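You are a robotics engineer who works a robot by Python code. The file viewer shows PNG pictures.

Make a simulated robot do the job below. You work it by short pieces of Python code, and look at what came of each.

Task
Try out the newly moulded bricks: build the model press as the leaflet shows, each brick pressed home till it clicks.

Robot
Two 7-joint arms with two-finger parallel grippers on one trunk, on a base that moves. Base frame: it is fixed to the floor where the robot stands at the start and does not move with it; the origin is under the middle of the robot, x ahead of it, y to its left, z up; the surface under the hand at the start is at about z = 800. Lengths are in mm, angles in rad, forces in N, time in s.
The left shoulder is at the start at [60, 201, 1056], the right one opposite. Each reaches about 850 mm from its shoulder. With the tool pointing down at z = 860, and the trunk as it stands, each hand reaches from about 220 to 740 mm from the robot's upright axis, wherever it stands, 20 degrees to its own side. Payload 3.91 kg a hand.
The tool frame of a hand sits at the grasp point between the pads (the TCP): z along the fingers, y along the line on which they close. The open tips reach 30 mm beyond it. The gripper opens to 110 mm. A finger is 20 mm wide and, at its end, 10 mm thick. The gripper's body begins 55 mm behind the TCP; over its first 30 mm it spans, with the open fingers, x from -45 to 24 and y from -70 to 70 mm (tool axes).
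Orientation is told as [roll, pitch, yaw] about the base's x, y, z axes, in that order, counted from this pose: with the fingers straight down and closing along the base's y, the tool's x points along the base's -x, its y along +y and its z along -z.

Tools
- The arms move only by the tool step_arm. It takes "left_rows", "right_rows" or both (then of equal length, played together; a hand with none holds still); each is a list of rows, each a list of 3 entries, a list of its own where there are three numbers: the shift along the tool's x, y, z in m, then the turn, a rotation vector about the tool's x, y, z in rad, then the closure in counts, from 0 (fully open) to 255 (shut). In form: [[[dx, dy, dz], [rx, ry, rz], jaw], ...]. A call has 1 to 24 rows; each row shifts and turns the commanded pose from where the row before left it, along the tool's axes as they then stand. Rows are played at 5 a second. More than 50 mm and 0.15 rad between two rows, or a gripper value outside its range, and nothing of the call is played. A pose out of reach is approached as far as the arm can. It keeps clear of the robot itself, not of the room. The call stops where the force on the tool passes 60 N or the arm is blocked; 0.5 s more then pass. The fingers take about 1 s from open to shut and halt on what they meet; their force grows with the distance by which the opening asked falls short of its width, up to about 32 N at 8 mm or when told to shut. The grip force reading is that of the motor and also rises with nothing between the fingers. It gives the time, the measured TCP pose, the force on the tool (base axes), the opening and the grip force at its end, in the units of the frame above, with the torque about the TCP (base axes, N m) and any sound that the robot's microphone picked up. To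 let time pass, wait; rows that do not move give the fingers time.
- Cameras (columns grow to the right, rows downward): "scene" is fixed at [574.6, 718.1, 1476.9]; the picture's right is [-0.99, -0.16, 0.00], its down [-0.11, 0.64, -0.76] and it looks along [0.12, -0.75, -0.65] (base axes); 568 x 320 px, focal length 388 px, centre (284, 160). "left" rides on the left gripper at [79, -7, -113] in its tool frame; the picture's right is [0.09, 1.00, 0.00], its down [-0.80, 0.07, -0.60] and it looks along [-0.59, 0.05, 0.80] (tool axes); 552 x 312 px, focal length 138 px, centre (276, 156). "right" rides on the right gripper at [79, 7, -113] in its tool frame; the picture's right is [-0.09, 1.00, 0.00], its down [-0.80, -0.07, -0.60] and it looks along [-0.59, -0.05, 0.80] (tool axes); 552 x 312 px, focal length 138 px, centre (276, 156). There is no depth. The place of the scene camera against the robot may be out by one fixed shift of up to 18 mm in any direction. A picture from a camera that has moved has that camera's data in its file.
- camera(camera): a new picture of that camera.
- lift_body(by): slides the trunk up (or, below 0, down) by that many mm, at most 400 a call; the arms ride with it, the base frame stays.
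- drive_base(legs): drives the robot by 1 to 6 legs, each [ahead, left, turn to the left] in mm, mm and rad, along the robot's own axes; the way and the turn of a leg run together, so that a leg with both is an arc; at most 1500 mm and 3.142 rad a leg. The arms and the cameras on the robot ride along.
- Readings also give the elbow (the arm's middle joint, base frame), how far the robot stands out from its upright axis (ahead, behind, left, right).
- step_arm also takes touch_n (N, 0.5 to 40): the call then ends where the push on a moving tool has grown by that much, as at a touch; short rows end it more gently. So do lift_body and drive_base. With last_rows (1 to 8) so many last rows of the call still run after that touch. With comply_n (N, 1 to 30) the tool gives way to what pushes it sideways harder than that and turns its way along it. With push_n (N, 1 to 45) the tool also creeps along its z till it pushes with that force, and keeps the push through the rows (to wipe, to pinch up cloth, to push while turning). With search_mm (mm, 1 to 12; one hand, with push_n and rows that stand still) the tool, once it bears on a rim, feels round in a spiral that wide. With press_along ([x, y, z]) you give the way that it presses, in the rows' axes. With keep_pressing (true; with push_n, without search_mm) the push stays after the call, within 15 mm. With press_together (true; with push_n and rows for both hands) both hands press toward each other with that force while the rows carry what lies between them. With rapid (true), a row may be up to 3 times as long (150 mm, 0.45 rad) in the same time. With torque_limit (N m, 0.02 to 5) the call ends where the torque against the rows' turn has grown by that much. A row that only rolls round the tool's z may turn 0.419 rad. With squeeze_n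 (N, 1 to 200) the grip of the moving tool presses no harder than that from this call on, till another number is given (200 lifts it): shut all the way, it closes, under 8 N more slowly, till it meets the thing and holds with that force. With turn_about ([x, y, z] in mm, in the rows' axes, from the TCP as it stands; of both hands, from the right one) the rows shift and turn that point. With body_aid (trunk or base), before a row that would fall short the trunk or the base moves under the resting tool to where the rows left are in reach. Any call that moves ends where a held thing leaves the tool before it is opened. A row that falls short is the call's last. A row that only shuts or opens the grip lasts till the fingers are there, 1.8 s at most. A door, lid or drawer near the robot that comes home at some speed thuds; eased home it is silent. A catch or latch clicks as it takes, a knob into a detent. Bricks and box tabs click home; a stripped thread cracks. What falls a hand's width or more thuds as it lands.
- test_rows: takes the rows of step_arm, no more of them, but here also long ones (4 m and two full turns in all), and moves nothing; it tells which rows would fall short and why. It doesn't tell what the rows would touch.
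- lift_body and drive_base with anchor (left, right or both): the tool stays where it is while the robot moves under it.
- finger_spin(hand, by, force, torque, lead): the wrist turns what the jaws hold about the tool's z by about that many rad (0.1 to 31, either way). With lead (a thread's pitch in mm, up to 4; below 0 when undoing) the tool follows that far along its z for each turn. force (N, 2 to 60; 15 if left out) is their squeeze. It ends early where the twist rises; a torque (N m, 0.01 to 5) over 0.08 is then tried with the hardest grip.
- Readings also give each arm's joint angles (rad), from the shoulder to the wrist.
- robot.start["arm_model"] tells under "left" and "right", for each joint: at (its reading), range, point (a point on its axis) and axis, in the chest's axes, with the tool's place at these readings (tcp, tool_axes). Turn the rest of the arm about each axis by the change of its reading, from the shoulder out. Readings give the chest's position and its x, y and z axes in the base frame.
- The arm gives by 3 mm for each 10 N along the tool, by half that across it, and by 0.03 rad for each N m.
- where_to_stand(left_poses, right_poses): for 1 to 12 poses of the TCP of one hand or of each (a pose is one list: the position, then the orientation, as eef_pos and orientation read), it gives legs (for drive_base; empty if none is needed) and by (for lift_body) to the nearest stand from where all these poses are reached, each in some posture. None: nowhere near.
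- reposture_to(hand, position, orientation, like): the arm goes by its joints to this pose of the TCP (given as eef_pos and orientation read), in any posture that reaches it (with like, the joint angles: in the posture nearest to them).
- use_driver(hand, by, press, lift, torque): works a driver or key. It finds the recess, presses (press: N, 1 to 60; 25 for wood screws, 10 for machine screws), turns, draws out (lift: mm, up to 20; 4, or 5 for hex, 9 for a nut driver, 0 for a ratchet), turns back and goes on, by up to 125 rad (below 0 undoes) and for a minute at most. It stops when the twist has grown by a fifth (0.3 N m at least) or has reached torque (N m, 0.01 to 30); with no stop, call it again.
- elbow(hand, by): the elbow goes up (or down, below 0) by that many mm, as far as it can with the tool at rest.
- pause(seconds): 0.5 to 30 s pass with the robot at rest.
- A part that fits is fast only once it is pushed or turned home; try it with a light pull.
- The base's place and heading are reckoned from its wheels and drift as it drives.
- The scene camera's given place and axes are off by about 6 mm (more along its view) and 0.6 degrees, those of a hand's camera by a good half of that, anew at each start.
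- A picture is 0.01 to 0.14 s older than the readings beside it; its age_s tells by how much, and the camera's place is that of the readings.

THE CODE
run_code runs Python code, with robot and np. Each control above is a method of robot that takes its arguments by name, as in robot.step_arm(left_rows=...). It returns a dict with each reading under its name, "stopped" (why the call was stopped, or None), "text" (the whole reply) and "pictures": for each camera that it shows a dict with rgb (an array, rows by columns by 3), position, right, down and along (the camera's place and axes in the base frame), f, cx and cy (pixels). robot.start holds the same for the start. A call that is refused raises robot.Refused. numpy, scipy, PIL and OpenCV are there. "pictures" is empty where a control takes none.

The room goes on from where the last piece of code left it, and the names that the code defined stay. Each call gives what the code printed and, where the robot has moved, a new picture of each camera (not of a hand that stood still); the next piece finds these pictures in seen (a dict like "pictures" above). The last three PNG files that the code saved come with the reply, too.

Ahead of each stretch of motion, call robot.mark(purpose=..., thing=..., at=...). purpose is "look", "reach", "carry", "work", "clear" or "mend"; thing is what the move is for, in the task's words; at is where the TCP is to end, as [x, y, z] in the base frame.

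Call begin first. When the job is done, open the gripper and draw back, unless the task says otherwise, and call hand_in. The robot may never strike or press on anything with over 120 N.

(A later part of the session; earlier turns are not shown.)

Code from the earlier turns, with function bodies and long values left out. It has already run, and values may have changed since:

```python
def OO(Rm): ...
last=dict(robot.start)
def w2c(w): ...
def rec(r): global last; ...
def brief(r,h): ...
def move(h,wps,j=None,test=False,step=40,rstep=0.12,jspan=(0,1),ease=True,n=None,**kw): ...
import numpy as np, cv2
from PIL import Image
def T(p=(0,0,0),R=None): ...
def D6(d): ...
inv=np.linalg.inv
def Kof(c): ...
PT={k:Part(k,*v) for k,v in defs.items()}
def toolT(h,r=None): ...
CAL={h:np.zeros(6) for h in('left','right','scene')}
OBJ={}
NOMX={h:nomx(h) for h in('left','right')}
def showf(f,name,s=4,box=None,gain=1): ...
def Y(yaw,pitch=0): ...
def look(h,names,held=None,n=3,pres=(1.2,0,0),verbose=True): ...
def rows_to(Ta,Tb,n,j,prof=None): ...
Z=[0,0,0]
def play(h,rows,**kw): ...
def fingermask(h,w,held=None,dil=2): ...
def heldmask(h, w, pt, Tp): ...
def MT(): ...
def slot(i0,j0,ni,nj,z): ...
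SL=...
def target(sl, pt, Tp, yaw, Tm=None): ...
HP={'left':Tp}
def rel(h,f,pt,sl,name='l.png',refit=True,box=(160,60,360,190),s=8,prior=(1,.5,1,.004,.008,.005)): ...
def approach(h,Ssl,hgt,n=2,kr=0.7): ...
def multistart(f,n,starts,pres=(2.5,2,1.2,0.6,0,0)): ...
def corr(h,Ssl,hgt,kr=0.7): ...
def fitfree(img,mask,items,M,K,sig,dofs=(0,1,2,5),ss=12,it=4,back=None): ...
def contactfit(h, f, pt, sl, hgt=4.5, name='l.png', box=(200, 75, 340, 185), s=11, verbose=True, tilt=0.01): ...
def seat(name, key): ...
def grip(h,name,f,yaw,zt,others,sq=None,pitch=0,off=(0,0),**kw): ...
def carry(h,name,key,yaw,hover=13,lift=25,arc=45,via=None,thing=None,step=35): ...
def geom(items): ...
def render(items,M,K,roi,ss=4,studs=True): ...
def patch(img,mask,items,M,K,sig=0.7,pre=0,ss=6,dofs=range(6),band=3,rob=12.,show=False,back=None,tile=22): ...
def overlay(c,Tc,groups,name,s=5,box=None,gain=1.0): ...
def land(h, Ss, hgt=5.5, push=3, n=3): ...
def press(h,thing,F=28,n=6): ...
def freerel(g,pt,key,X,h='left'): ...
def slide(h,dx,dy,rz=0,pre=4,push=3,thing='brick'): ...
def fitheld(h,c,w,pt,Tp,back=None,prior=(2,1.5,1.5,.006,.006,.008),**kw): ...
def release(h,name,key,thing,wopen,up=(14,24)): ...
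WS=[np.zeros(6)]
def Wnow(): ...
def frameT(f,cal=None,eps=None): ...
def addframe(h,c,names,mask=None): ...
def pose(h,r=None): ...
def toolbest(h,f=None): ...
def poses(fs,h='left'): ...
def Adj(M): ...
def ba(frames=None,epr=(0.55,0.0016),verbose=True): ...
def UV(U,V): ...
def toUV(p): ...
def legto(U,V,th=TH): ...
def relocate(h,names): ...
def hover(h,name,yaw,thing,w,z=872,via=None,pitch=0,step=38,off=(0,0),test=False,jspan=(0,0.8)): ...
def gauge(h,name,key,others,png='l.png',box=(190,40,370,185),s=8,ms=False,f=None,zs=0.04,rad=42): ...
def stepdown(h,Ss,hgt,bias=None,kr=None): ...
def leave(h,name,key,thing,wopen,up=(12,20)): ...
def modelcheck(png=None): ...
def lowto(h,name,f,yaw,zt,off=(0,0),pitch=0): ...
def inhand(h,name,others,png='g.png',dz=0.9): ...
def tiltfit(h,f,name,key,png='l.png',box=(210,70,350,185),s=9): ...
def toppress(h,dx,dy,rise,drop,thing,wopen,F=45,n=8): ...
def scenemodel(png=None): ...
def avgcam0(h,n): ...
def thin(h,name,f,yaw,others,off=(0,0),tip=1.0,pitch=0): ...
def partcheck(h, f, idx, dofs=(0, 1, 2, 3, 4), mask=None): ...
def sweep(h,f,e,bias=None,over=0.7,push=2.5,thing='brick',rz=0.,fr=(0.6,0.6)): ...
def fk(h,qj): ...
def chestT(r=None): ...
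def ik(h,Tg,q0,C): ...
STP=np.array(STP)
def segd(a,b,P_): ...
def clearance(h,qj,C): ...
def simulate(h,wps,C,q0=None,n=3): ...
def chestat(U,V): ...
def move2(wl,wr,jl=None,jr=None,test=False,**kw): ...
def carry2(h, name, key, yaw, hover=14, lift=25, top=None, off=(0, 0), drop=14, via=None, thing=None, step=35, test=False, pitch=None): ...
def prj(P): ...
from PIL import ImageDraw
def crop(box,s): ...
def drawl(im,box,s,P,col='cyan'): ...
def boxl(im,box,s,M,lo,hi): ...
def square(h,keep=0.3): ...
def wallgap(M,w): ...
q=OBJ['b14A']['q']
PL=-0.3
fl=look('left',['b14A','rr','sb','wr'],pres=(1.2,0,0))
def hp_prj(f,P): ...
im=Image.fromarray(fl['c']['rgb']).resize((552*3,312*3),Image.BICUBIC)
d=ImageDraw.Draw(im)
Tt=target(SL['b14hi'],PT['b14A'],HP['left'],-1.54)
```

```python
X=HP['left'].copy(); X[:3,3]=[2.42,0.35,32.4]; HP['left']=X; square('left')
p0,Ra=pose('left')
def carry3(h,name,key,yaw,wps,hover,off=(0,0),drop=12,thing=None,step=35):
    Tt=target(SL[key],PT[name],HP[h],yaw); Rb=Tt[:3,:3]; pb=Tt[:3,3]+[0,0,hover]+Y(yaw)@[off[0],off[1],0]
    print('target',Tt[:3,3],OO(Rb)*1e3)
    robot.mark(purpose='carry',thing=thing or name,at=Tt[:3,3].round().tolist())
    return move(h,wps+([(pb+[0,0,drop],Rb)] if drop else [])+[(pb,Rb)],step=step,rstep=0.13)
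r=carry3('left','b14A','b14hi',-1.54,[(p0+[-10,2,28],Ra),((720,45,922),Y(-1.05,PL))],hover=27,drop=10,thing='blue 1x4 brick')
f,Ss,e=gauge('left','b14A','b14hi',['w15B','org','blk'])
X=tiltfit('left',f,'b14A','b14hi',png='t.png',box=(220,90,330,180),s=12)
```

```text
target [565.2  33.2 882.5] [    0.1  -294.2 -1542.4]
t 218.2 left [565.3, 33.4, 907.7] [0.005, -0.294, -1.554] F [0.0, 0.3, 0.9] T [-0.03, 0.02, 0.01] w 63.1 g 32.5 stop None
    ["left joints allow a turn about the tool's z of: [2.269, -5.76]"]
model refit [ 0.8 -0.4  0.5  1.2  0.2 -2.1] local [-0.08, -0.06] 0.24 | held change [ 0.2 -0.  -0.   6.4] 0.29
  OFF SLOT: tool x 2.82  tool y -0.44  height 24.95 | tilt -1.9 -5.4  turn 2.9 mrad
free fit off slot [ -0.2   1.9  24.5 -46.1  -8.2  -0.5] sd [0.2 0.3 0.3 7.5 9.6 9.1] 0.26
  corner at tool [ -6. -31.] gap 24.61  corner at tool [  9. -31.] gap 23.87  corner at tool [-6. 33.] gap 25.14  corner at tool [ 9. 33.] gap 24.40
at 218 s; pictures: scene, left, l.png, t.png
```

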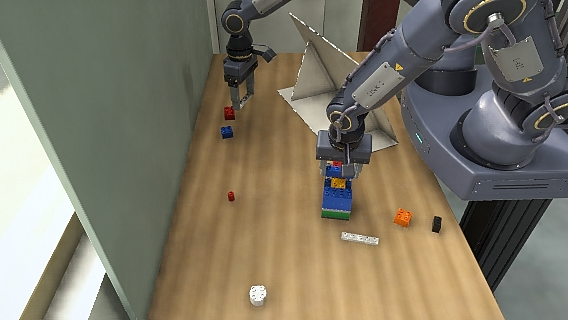

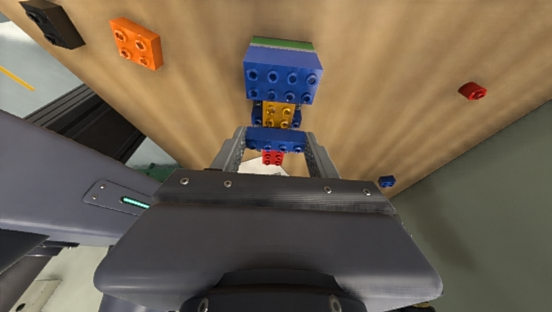

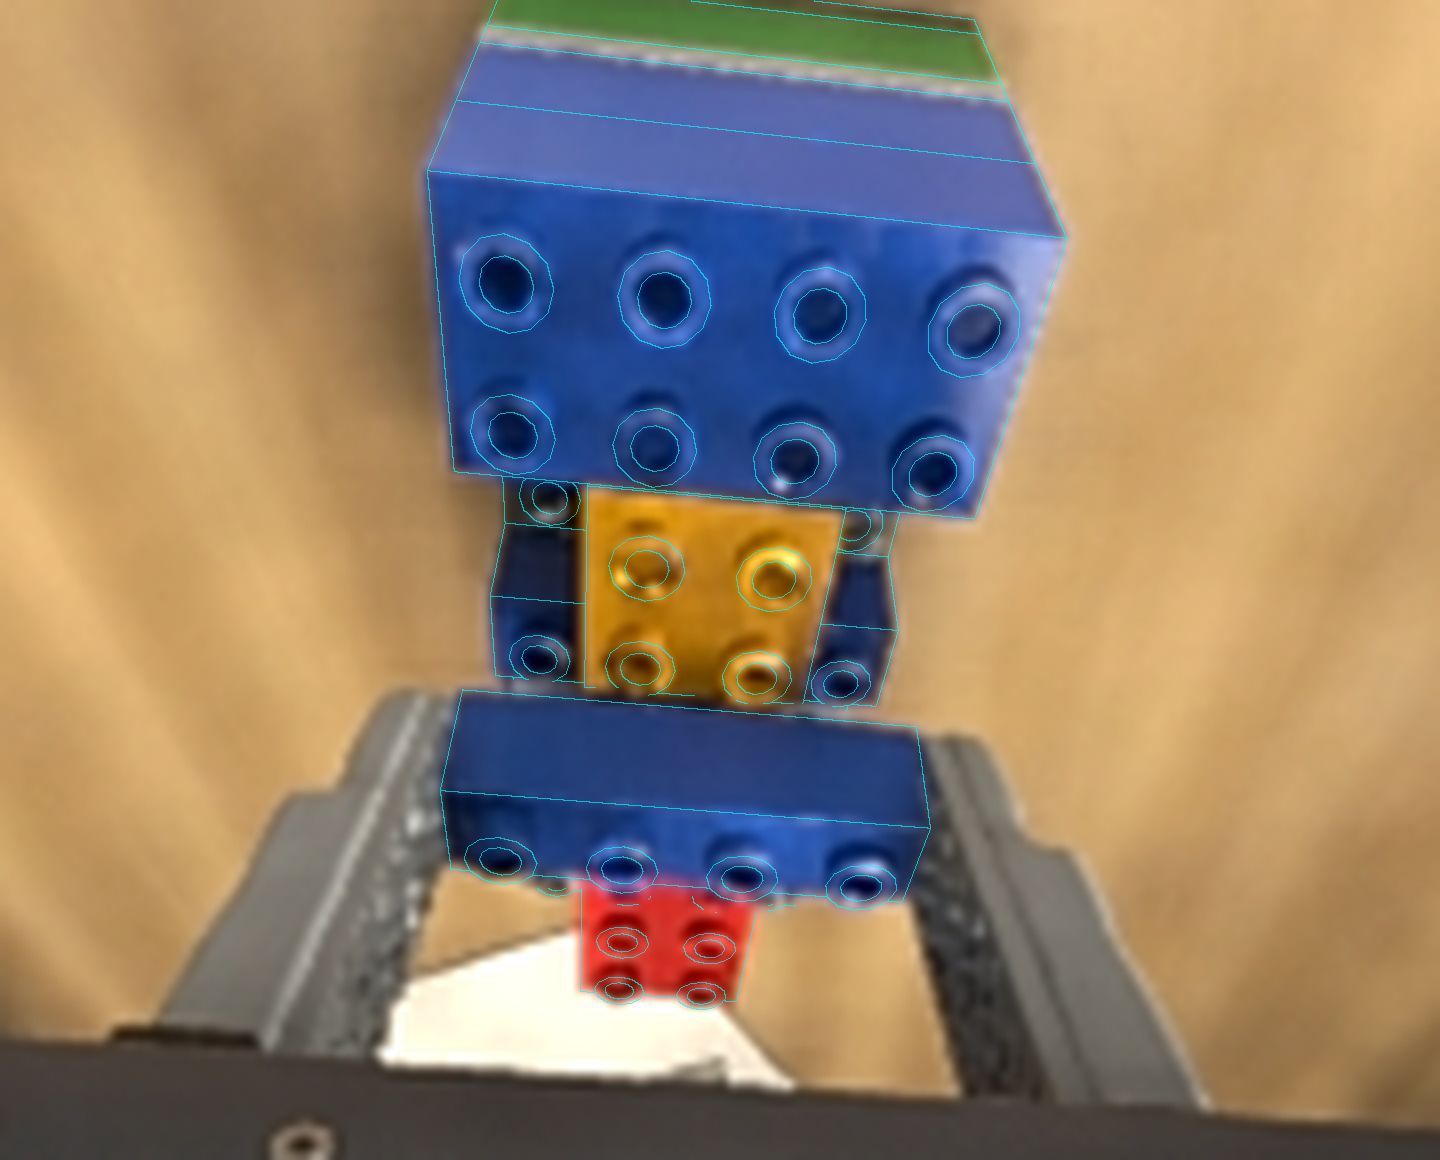

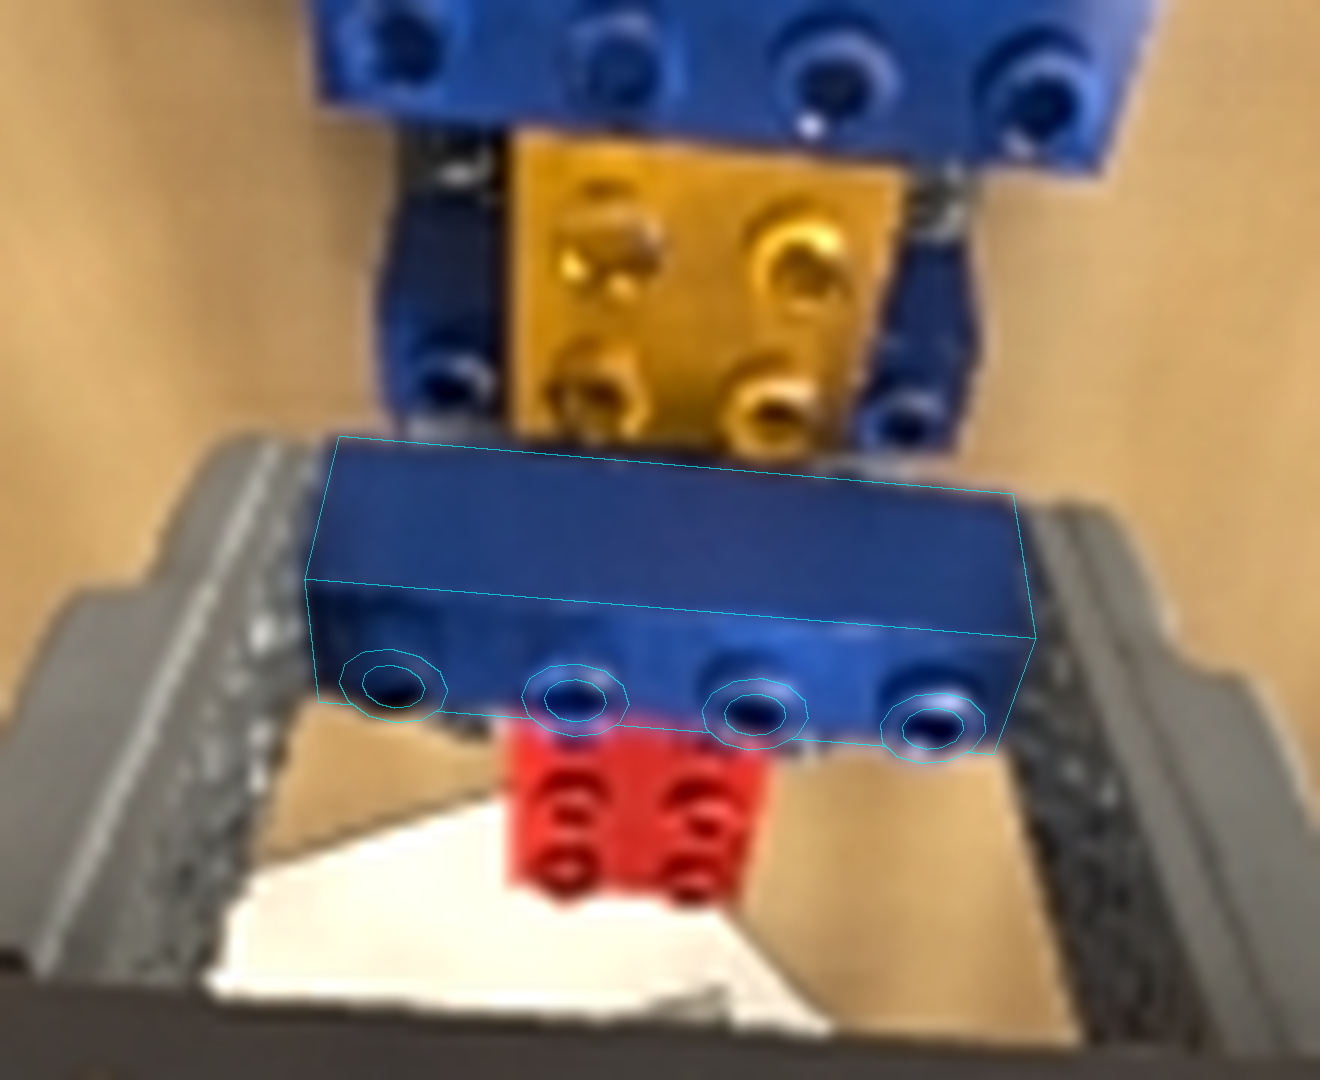

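```python
def axes(Ss):
    # vertical (down) and the level directions along tool x and y, in the tool's axes
    dn=-Ss[:3,2]; ex=np.array([1.,0,0])-dn[0]*dn; ex/=np.linalg.norm(ex); ey=np.cross(dn,ex); return ex,ey,dn
def lean_rows(Ss,steps):
    ex,ey,dn=axes(Ss); return [[((s[0]*ex+s[1]*ey+(s[2] if len(s)>2 else 0)*dn)/1000).tolist(),Z,255] for s in steps]
ex,ey,dn=axes(Ss); print(ex,ey,dn)
robot.mark(purpose='carry',thing='blue 1x4 brick',at=[565,33,883])
r=play('left',lean_rows(Ss,[(-1.5,0.5,1.5),(0,0),(0,0),(0,0),(-0.6,0),(-0.6,0),(-0.6,0),(0,0)]),push_n=2.5,press_along=dn.tolist())
square('left')
f,Ss,e=gauge('left','b14A','b14hi',['w15B','org','blk'])
```

```text
[ 1.   0.  -0.3] [0. 1. 0.] [ 0.3 -0.   1. ]
t 220.0 left [565.4, 29.5, 902.4] [0.005, -0.293, -1.554] F [0.2, 1.6, 1.3] T [0.01, 0.03, -0.01] w 63.1 g 31.6 stop None
    ["left joints allow a turn about the tool's z of: [2.269, -5.76]"]
model refit [ 0.1 -0.3  0.3  1.6 -0.5 -1.1] local [-0.1, -0.06] 0.25 | held change [ 0.1  0.1 -0.   4.4] 0.38
  OFF SLOT: tool x 0.65  tool y 0.41  height 19.11 | tilt 2.8 -5.5  turn 5.3 mrad
at 220 s; pictures: scene, left, l.png
```

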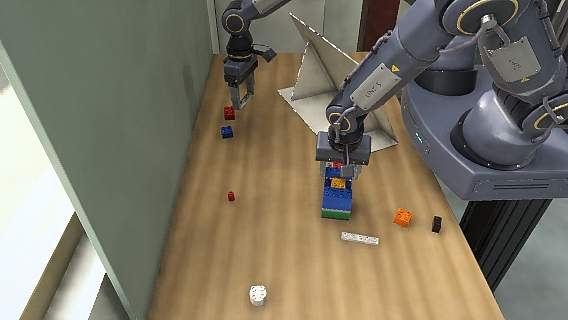

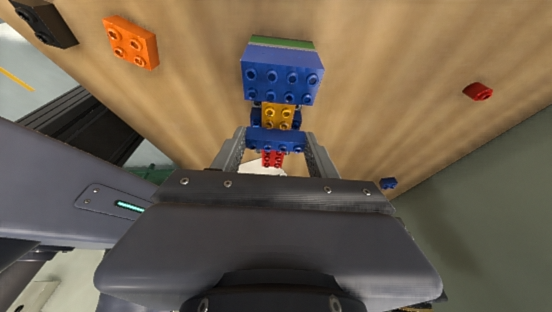

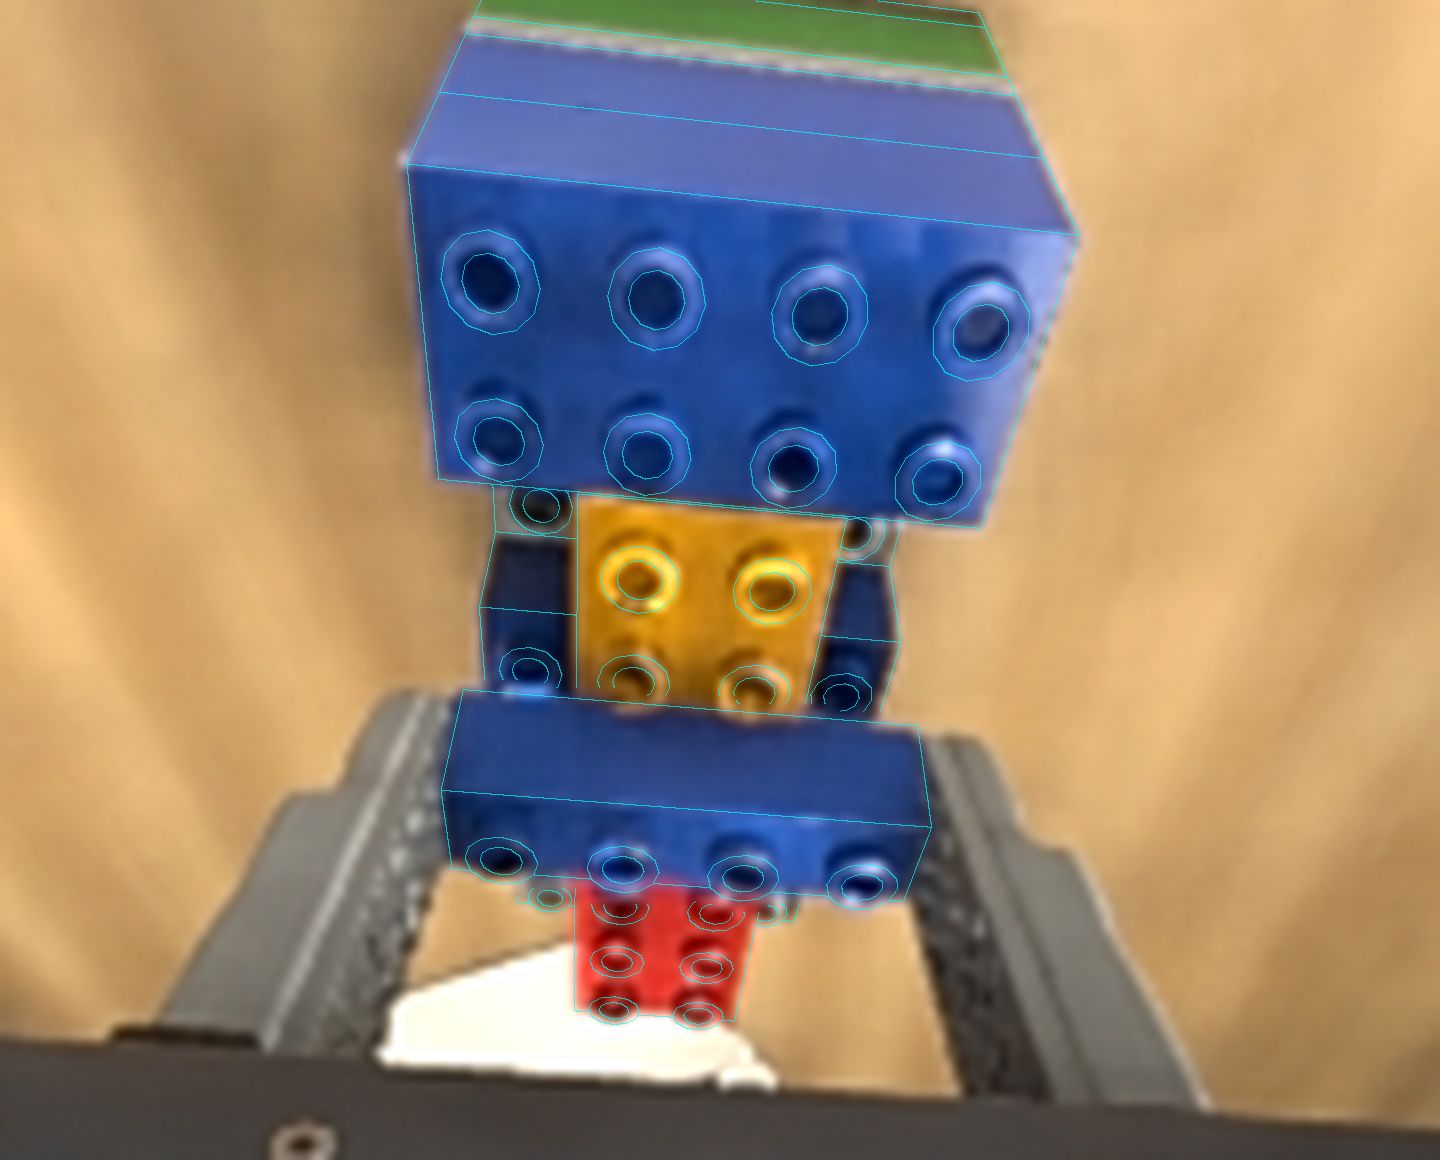

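```python
print(OBJ['base']['q'].round(3).tolist(), (frameT(f)@inv(NOMX['left']@D6(CAL['left'])))[:3,3], pose('left')[0])
r=robot.pause(seconds=0.5) if False else None
c=avgcam0('scene',4)
Image.fromarray(c['rgb']).crop((300,140,380,230)).resize((960,1080),Image.BICUBIC).save('s.png')
print(e, last['text'] if 'text' in last else '')
```

```text
[566.235, 18.102, 1.596] [565.9  33.6 901.9] [565.5  34.4 902.6]
[ 0.4  0.7 19.1  0.  -0.   0. ] t: 220.0
left_eef_pos: [565.4, 29.5, 902.4]
left_orientation: [0.005, -0.293, -1.554]
left_contact_force: [0.2, 1.6, 1.3]
left_wrist_torque: [0.01, 0.03, -0.01]
left_width: 63.1
left_grasp_force: 31.6
left_joint angles: [0.213, 0.757, 0.269, 2.108, -0.646, 0.415, -1.138]
left_elbow: [444.9, 219.3, 1355.3]
right_eef_pos: [846.9, -210.3, 934.9]
right_orientation: [0.0, -0.002, -0.206]
right_contact_force: [-0.4, 0.4, 0.3]
right_wrist_torque: [0.0, -0.01, 0.01]
right_width: 79.3
right_grasp_force: 32.1
right_joint angles: [-0.408, 1.147, -0.698, 1.18, 0.335, 0.974, 0.272]
right_elbow: [586.1, -227.8, 1315.7]
left joints allow a turn about the tool's z of: [2.269, -5.76]
trunk travel left (down, up): [-587.0, 3.0]
robot x, y, heading: [222.1, -161.6, 0.197]
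stands out: [650.0, 287.0, 404.0, 293.0]
chest position: [228.0, -160.3, 1142.6]
chest axes: [[0.9817, 0.1906, -0.0023], [-0.1906, 0.9817, -0.0005], [0.0022, 0.0009, 1.0]]
at 220 s; pictures: s.png
```

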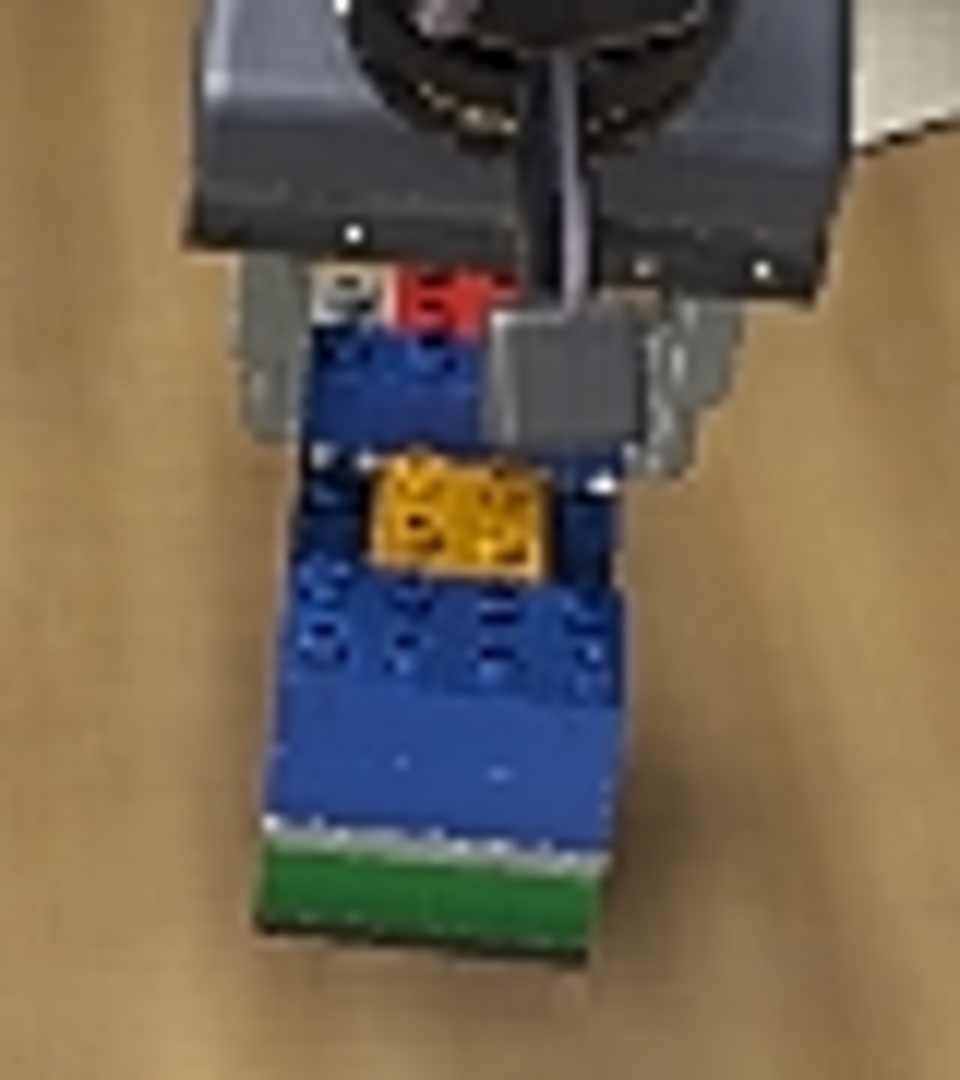

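```python
ex,ey,dn=axes(Ss)
r=play('left',lean_rows(Ss,[(-0.4,-0.1),(-0.4,0),(-0.3,0),(0,0),(0,0),(0,0)]),push_n=2.5,press_along=dn.tolist())
square('left')
f,Ss,e=gauge('left','b14A','b14hi',['w15B','org','blk'],png=None)
print((frameT(f)@inv(NOMX['left']@D6(CAL['left'])))[:3,3])
```

```text
t 221.6 left [565.3, 28.0, 898.4] [0.006, -0.292, -1.552] F [-0.5, -0.7, 0.2] T [-0.01, -0.01, -0.03] w 63.1 g 32.1 stop None
    ["left joints allow a turn about the tool's z of: [2.269, -5.76]"]
model refit [-0.  -0.5  0.3  1.6 -0.8 -0.1] local [-0.07, -0.05] 0.23 | held change [ 0.   0.  -0.   5.4] 0.47
  OFF SLOT: tool x -0.93  tool y 0.25  height 15.93 | tilt -0.5 -9.2  turn 9.2 mrad
[565.9  31.9 898.7]
at 222 s; pictures: scene, left
```

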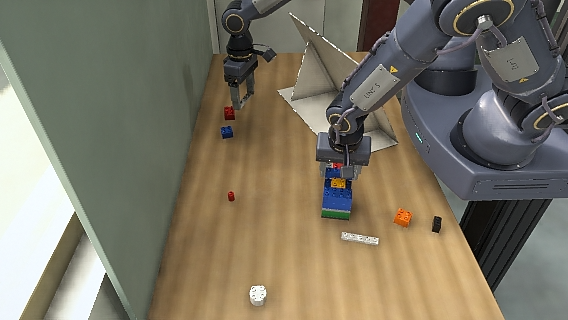

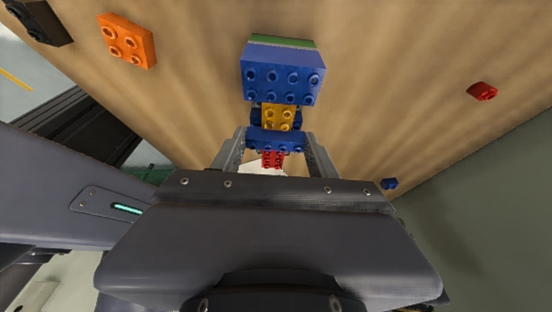

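```python
ex,ey,dn=axes(Ss)
r=play('left',lean_rows(Ss,[(0,0,2.5),(0,0,2.5),(0,0,2),(0,0,1),(0,0),(0,0),(0,0)]),push_n=3,press_along=dn.tolist())
square('left')
f,Ss,e=gauge('left','b14A','b14hi',['w15B','org','blk'])
print((frameT(f)@inv(NOMX['left']@D6(CAL['left'])))[:3,3])
```

```text
t 223.3 left [564.8, 28.1, 885.9] [0.006, -0.292, -1.552] F [-0.1, -1.4, 3.4] T [-0.08, 0.0, 0.02] w 63.1 g 31.9 stop None
    ["left joints allow a turn about the tool's z of: [2.269, -5.76]"]
model refit [-0.1 -0.3  0.4  1.9 -0.2 -0.3] local [-0.01, -0.04] 0.21 | held change [ 0.1  0.3 -0.   0.2] 0.67
  OFF SLOT: tool x -0.49  tool y 0.35  height 2.90 | tilt 0.6 -9.4  turn 5.5 mrad
[565.8  32.1 885.8]
at 223 s; pictures: scene, left, l.png
```

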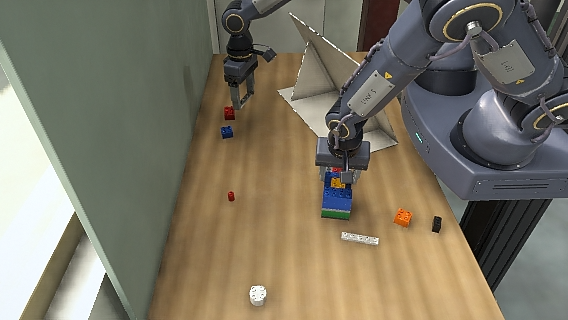

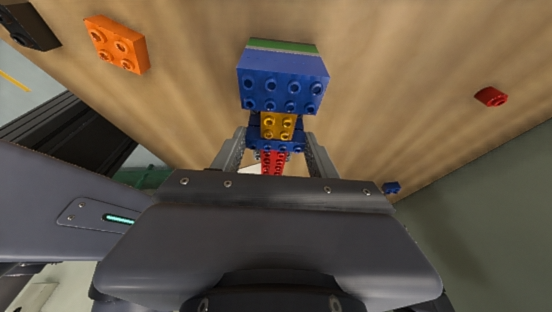

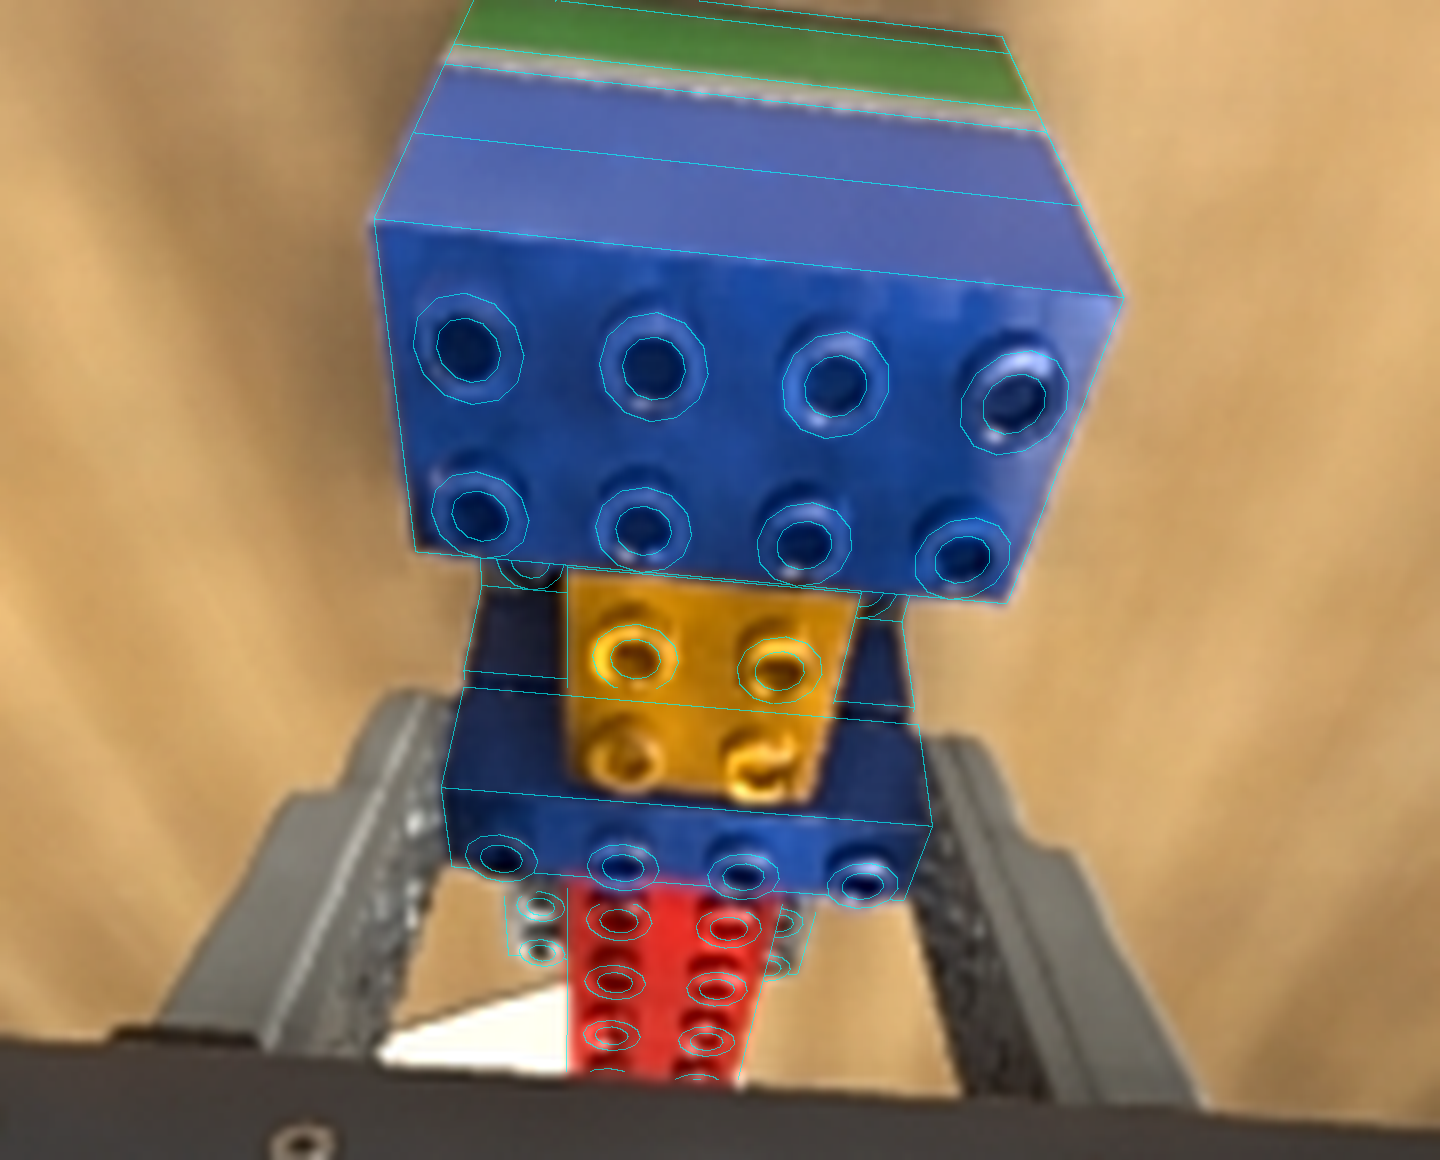

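```python
robot.mark(purpose='work',thing='blue 1x4 brick',at=(toolT('left')[:3,3]-[0,0,3]).round().tolist())
pa=np.array([0.2,0,1.]); pa/=np.linalg.norm(pa)
r=play('left',[[Z,Z,255]]*6,push_n=26,press_along=pa.tolist())
f,Ss,e=gauge('left','b14A','b14hi',['w15B','org','blk'],png=None)
print((frameT(f)@inv(NOMX['left']@D6(CAL['left'])))[:3,3])
```

```text
t 224.6 left [566.3, 28.4, 882.7] [0.003, -0.295, -1.552] F [-1.4, 1.7, 23.9] T [0.03, 0.28, -0.05] w 63.1 g 31.9 stop None
    ["left joints allow a turn about the tool's z of: [2.269, -5.76]", 'heard: click']
model refit [-0.2 -0.1  0.1  2.2  0.8 -0.6] local [0.03, -0.05] 0.2 | held change [ 0.  -0.  -0.  -0.2] 0.72
  OFF SLOT: tool x -0.56  tool y 0.42  height -0.44 | tilt 1.0 -4.0  turn 5.4 mrad
[565.9  32.  882.2]
at 225 s; pictures: scene, left
```

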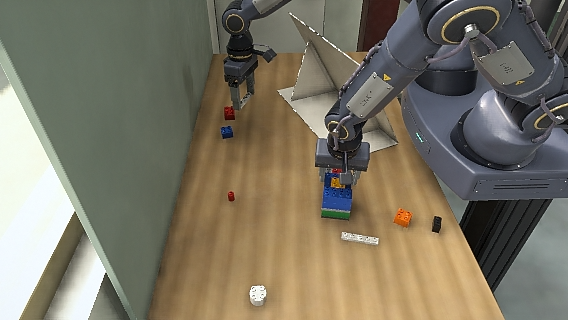

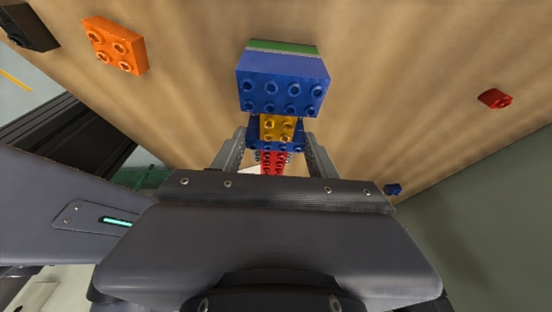

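```python
def odo(p,Rm):
    M=inv(Wnow())@T(p,Rm); return M[:3,3].round(1).tolist()+np.round(OO(M[:3,:3]),3).tolist()
LP=dict(blk=odo((336,84,836),Y(-0.19)),blkh=odo((336,84,880),Y(-0.19)),blkp=odo((568,-58,887),Y(-1.54)),org=odo((410,76,836),Y(-0.36)),w15B=odo((506,149,831),Y(-1.62)),w15b=odo((589,58,902),Y(0.03)),wr=odo((696,325,836),Y(0.26)),rr=odo((818,76,836),Y(0)),rrp=odo((588,91,915),Y(0)),orgp=odo((567,-30,926),Y(0.03)))
for keys in (list(LP),[k for k in LP if k!='rr'],['blk','blkh','blkp'],['org'],['rr','org']):
    r=robot.where_to_stand(left_poses=[LP[k] for k in keys]); print(keys,r['text'])
```

```text
['blk', 'blkh', 'blkp', 'org', 'w15B', 'w15b', 'wr', 'rr', 'rrp', 'orgp'] legs: [[75.0, 0.0, 0.0], [0.0, 0.0, -0.262]]
by: -400.0
['blk', 'blkh', 'blkp', 'org', 'w15B', 'w15b', 'wr', 'rrp', 'orgp'] legs: []
by: -300.0
['blk', 'blkh', 'blkp'] legs: [[-75.0, -75.0, 0.0]]
by: 0.0
['org'] legs: [[-75.0, 0.0, 0.0]]
by: 0.0
['rr', 'org'] legs: [[75.0, -75.0, 0.0]]
by: -300.0
at 225 s; pictures: scene
```

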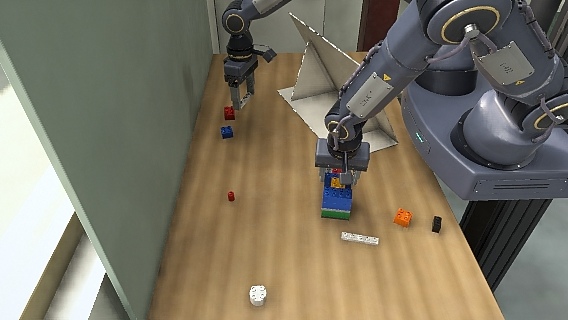

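```python
Pc=(Wnow()@np.r_[last['robot x, y, heading'][:2],0,1])[:2]; print(Pc,toUV(Pc))
def trial(U,V,seq,h='left'):
    sh=np.r_[Pc-UV(U,V),0]; cur=toolT(h); rows=[]; names=[]
    for nm,p,Rm in seq:
        M=T(np.array(p,float)+sh,Rm); rows+=rows_to(cur,M,1,150); cur=M; names.append(nm)
    t=robot.test_rows(**{h+'_rows':rows})['text']; return t
for U,V in((-180,-275),(-185,-240),(-190,-225),(-195,-200),(-200,-150)):
    print((U,V))
    print('  blk',trial(U,V,[('up',(520,60,930),Y(-1.2)),('h',(336,84,872),Y(-0.19)),('g',(336,84,836),Y(-0.19))]))
    for pt in(0,-0.1,-0.2):
        t=trial(U,V,[('up',(600,60,930),Y(-1.2)),('h',(818,76,868),Y(0.1,pt)),('g',(818,76,836),Y(0.1,pt))]); print('  rr',pt,t[:150])
        if 'every' in t: break
    print('  wr',trial(U,V,[('up',(600,60,930),Y(-1.2)),('h',(696,325,868),Y(0.26)),('g',(696,325,836),Y(0.26))])[:150])
```

```text
[ 223.1 -158.5] [-101.9 -199.7]
(-180, -275)
  blk every row is in reach
  rr 0 every row is in reach
  wr every row is in reach
(-185, -240)
  blk every row is in reach
  rr 0 left hand would fall short: row 2, 3 (row 2: joint 4 at its end (1 is at the shoulder); short by 4.0 mm and 0.017 rad; the last pose is in reach with 
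  rr -0.1 every row is in reach
  wr every row is in reach
(-190, -225)
  blk every row is in reach
  rr 0 left hand would fall short: row 2, 3 (row 2: joint 4 at its end (1 is at the shoulder); short by 10.0 mm and 0.052 rad; no clear posture reaches the l
  rr -0.1 every row is in reach
  wr every row is in reach
(-195, -200)
  blk left hand would fall short: row 2, 3 (row 2: the arm would meet the robot's body; short by 23.0 mm and 0.122 rad; the last pose is in reach with the trunk moved by -50.0 mm; with body_aid the robot looks for a place from which the rows are in reach)
  rr 0 left hand would fall short: row 2, 3 (row 2: joint 4 at its end (1 is at the shoulder); short by 18.0 mm and 0.105 rad; no clear posture reaches the l
  rr -0.1 every row is in reach
  wr every row is in reach
(-200, -150)
  blk left hand would fall short: row 2, 3 (row 2: the arm would meet the robot's body; short by 18.0 mm and 0.105 rad; the last pose is in reach with the trunk moved by -50.0 mm; with body_aid the robot looks for a place from which the rows are in reach)
  rr 0 left hand would fall short: row 2, 3 (row 2: joint 4 at its end (1 is at the shoulder); short by 32.0 mm and 0.175 rad; no clear posture reaches the l
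  rr -0.1 left hand would fall short: row 2, 3 (row 2: joint 4 at its end (1 is at the shoulder); short by 13.0 mm and 0.07 rad; no clear posture reaches the la
  rr -0.2 every row is in reach
  wr every row is in reach
at 225 s; pictures: scene
```

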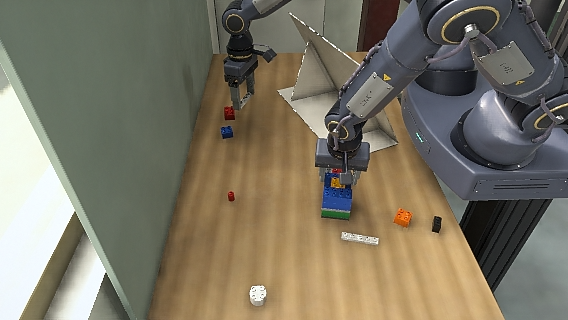

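```python
UC,VC=-182,-272
sh=np.r_[UV(UC,VC)-Pc,0]; print(sh)
C=chestT(); CC=T(sh)@C
pr,Rr=pose('right')
q=np.array(last['right_joint angles'])
for a in(0.33,0.66,1):
    q,er=ik('right',T(pr,Rr),q,T(sh*a)@C); print(er,clearance('right',q,T(sh*a)@C),q.round(2).tolist())
print('right to the model')
simulate('right',[((740,-50,945),Y(-0.1)),((600,50,930),Y(0.03)),((541,57,915),Y(0.03)),((541,57,901),Y(0.03))],CC,q0=q,n=2)
print('left')
p0,Ra=pose('left')
ql=simulate('left',[(p0+[0,8,30],Ra),((480,120,925),Y(-0.9,-0.1)),(np.array([336,84,885])-sh,Y(-0.19))],C,n=1)
ql=simulate('left',[((336,84,836),Y(-0.19)),((336,84,870),Y(-0.19)),((450,20,915),Y(-0.8)),((568,-58,915),Y(-1.54)),((568,-58,887),Y(-1.54))],CC,q0=ql,n=1)
ql=simulate('left',[((568,-55,915),Y(-1.54,-0.12)),((568,-55,887),Y(-1.54,-0.12))],CC,q0=ql,n=1)
print(STP.shape, STP.min(0),STP.max(0))
```

```text
[-64.1 -86.8   0. ]
0.031415999272098816 stand fore 131, wall body 88, elbow [ 577. -240. 1290.] [-0.39, 1.23, -0.69, 1.0, 0.34, 1.06, 0.33]
0.06886071404528593 stand fore 111, wall body 88, elbow [ 566. -261. 1261.] [-0.37, 1.32, -0.69, 0.8, 0.34, 1.17, 0.4]
0.01062716707861 stand fore 80, wall body 88, elbow [ 557. -288. 1217.] [-0.31, 1.45, -0.69, 0.5, 0.35, 1.32, 0.48]
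right to the model
[ 794. -127.  940.] err 0.0 stand fore 97, wall body 128, elbow [ 522. -242. 1245.] [-0.5, 1.42, -0.67, 0.67, 0.35, 1.24, 0.55]
[740. -50. 945.] err 0.3 stand fore 101, wall body 168, elbow [ 487. -204. 1250.] [-0.65, 1.46, -0.65, 0.69, 0.36, 1.25, 0.65]
[670.  -0. 938.] err 0.3 stand fore 100, wall body 229, elbow [ 443. -175. 1267.] [-0.82, 1.45, -0.62, 0.83, 0.37, 1.16, 0.69]
[600.  50. 930.] err 0.1 stand fore 112, wall body 291, elbow [ 401. -150. 1268.] [-0.96, 1.47, -0.59, 0.88, 0.39, 1.13, 0.76]
[570.  54. 922.] err 0.0 stand fore 118, wall body 319, elbow [ 382. -145. 1277.] [-1.02, 1.46, -0.58, 0.97, 0.4, 1.07, 0.78]
[541.  57. 915.] err 0.0 stand body 123, wall body 347, elbow [ 363. -141. 1283.] [-1.08, 1.45, -0.56, 1.04, 0.41, 1.02, 0.81]
[541.  57. 908.] err 0.0 stand fore 121, wall body 347, elbow [ 364. -139. 1279.] [-1.08, 1.46, -0.56, 1.04, 0.42, 1.01, 0.81]
[541.  57. 901.] err 0.0 stand fore 117, wall body 347, elbow [ 365. -138. 1275.] [-1.07, 1.48, -0.56, 1.04, 0.42, 1.0, 0.81]
left
[566.  41. 913.] err 0.0 stand fing 149, wall body 293, elbow [ 432.  230. 1360.] [0.25, 0.73, 0.31, 2.1, -0.62, 0.46, -1.17]
[480. 120. 925.] err 0.2 stand body 207, wall body 367, elbow [ 378.  182. 1425.] [-0.0, 0.48, -0.21, 2.39, -0.71, 0.24, -0.59]
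[400. 171. 885.] err 0.3 stand body 257, wall upper 430, elbow [ 429.  170. 1401.] [-0.06, 0.65, -0.65, 2.51, -0.67, -0.09, -0.16]
[336.  84. 836.] err 0.1 stand body 210, wall upper 445, elbow [ 432.   80. 1338.] [-0.02, 0.92, -0.66, 2.45, -0.63, -0.31, -0.15]
[336.  84. 870.] err 0.1 stand body 209, wall upper 487, elbow [ 389.   81. 1383.] [-0.06, 0.74, -0.66, 2.5, -0.68, -0.17, -0.13]
[450.  20. 915.] err 0.3 stand body 117, wall body 415, elbow [ 355.   68. 1414.] [-0.15, 0.61, -0.21, 2.27, -0.73, 0.35, -0.33]
[568. -58. 915.] err 0.0 stand wrist 33, wall body 314, elbow [ 417.   64. 1364.] [-0.11, 0.84, 0.14, 1.86, -0.77, 0.67, -0.86]
[568. -58. 887.] err 0.0 stand wrist 33, wall body 314, elbow [ 433.   58. 1348.] [-0.11, 0.91, 0.11, 1.85, -0.81, 0.61, -0.83]
[568. -55. 915.] err 0.0 stand wrist 51, wall body 312, elbow [ 408.   96. 1355.] [0.03, 0.83, 0.23, 1.87, -0.71, 0.64, -0.99]
[568. -55. 887.] err 0.0 stand fing 54, wall body 312, elbow [ 425.   92. 1339.] [0.02, 0.9, 0.19, 1.86, -0.75, 0.57, -0.96]
(925, 3) [ 405.3 -576.6  799.6] [ 779.6 -140.  1061.6]
at 225 s; pictures: none, as the robot has not moved
```

```python
F=max(0,last['left_contact_force'][2]); j=w2c(76); ex,ey,dn=axes(Ss)
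robot.mark(purpose='clear',thing='blue 1x4 brick',at=(toolT('left')[:3,3]+[0,0,30]).round().tolist())
ud=np.array([0.17,0,1.]); ud/=np.linalg.norm(ud)
r=play('left',[[(-0.00043*F*ud).tolist(),Z,255],[Z,Z,j],[(-0.012*dn).tolist(),Z,j],[(-0.018*dn).tolist(),Z,j]]); seat('b14A','b14hi')
robot.mark(purpose='reach',thing='black 1x2 brick',at=[336,84,836])
yb=OBJ['blk']['q'][2]-np.pi/2
r=move('left',[((490,115,920),Y(-0.9,-0.12)),(np.array([340,84,882])-sh,Y(yb))],j=w2c(48),step=38,rstep=0.13,jspan=(0.2,0.9))
scenemodel('s.png'); print(legto(UC,VC))
```

```text
t 226.3 left [565.7, 30.0, 914.5] [0.007, -0.294, -1.553] F [-0.9, 0.1, -0.1] T [0.03, -0.01, 0.01] w 75.9 g 0.0 stop None
    ["left joints allow a turn about the tool's z of: [2.269, -5.76]"]
t 229.6 left [403.9, 165.4, 882.5] [-0.003, 0.001, -0.192] F [-0.5, 0.0, 0.7] T [0.02, -0.02, -0.01] w 53.4 g 0.0 stop None
    ["left joints allow a turn about the tool's z of: [3.665, -5.236]"]
model in scene picture [566.227, 18.181, 1.599] moved [-0.009, 0.248, 0.003] cost 0.59
[-80.27945939463613, -72.04981894583184, -0.0027324630761202395]
at 230 s; pictures: scene, left, s.png
```

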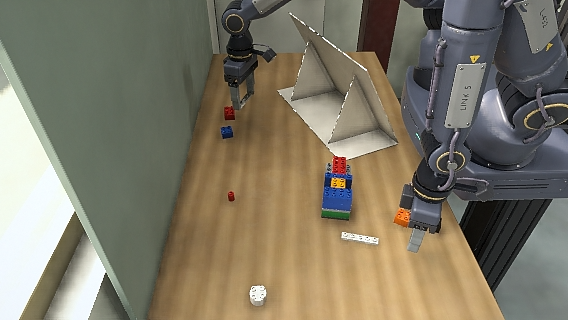

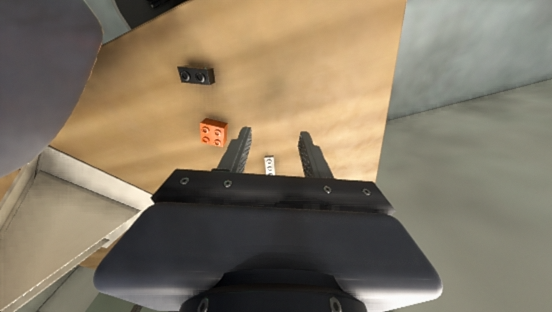

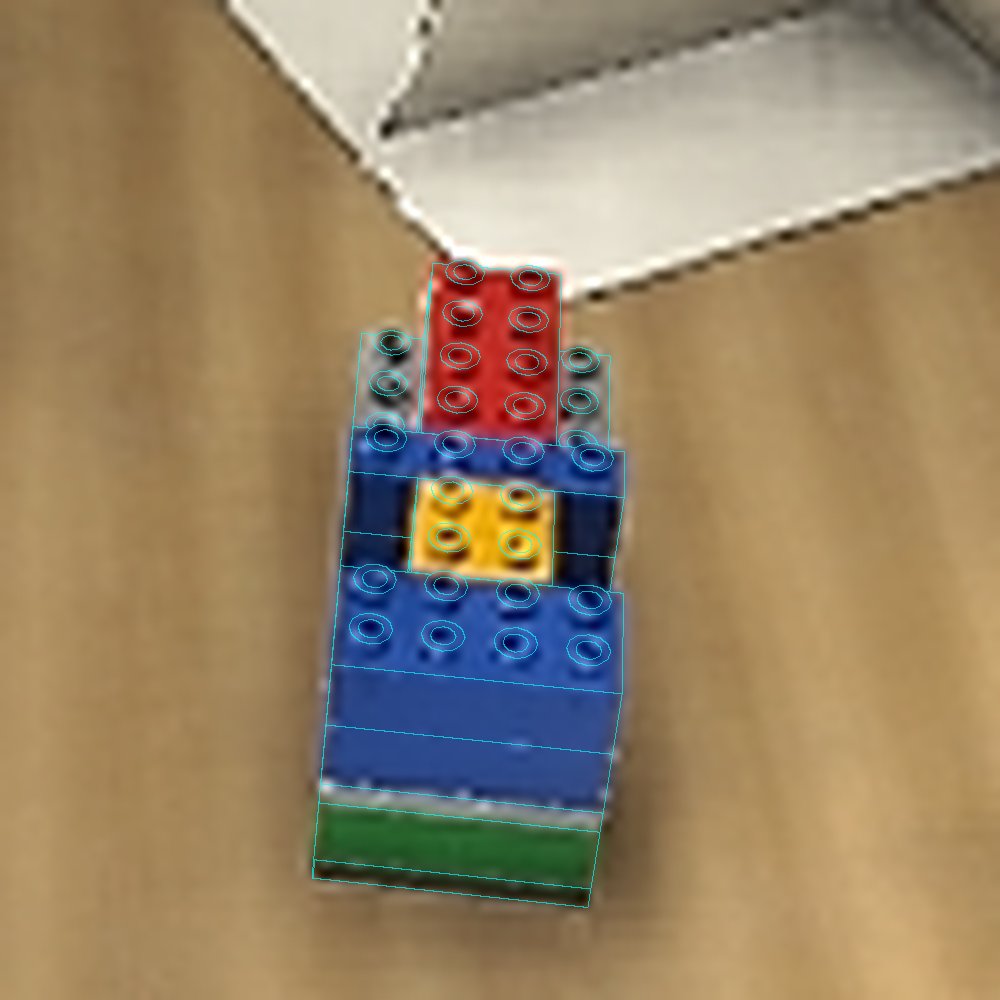

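```python
fl=look('left',['blk','org','w15B'],pres=(1.5,1,0,0))
print({k:OBJ[k]['q'].round(2).tolist() for k in ['blk','org','w15B']})
robot.mark(purpose='reach',thing='black 1x2 brick',at=[340,84,882])
r=rec(robot.drive_base(legs=[legto(UC,VC)],anchor='right')); print(r['stopped']); brief(r,'left'); brief(r,'right'); print(r['robot x, y, heading'],r['chest position'])
WS.append(WS[-1].copy())
fl=relocate('left',['blk','org','w15B'])
showf(fl,'l.png',3,(60,0,500,220))
print({k:OBJ[k]['q'].round(2).tolist() for k in ['blk','org','w15B']},pose('left')[0])
```

```text
cal [ 1.   1.6  1.7  1.6  0.1 -1.5] [ 2.7 -1.3  2.3 -2.2  4.6 -5.9] TZ 799.37 drift [0.  1.6 0.3 0.1 0.2 6. ] chi2 3.8 39.5
eps [-0.3 -0.9 -0.7  2.7 -0.9  0.9] {'blk': 0.25, 'org': 0.22, 'w15B': 0.36}
{'blk': [335.71, 83.87, 1.38], 'org': [410.07, 76.51, 2.78], 'w15B': [506.27, 148.54, 3.09]}
None
t 232.6 left [342.7, 78.9, 882.9] [-0.002, 0.002, -0.202] F [-0.3, -0.8, -0.1] T [0.0, -0.01, 0.01] w 48.2 g 0.0 stop None
t 232.6 right [847.9, -211.5, 935.4] [-0.001, 0.0, -0.205] F [-0.1, 0.5, 0.3] T [-0.02, -0.02, 0.01] w 79.3 g 31.8 stop None
[158.7, -248.4, 0.187] [161.9, -244.7, 1143.5]
cal [ 1.   1.6  1.7  1.6  0.1 -1.5] [ 2.7 -1.3  2.3 -2.2  4.6 -5.9] TZ 799.37 drift [-3.2  1.4  0.5  0.1 -0.3  5. ] chi2 3.8 39.5
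eps [ 0.   0.2 -0.3  0.1  0.1  0. ] {'blk': 0.33, 'org': 0.32}
{'blk': [335.7, 83.87, 1.38], 'org': [410.07, 76.51, 2.78], 'w15B': [506.27, 148.54, 3.09]} [338.9  81.9 883.5]
at 233 s; pictures: scene, left, l.png
```

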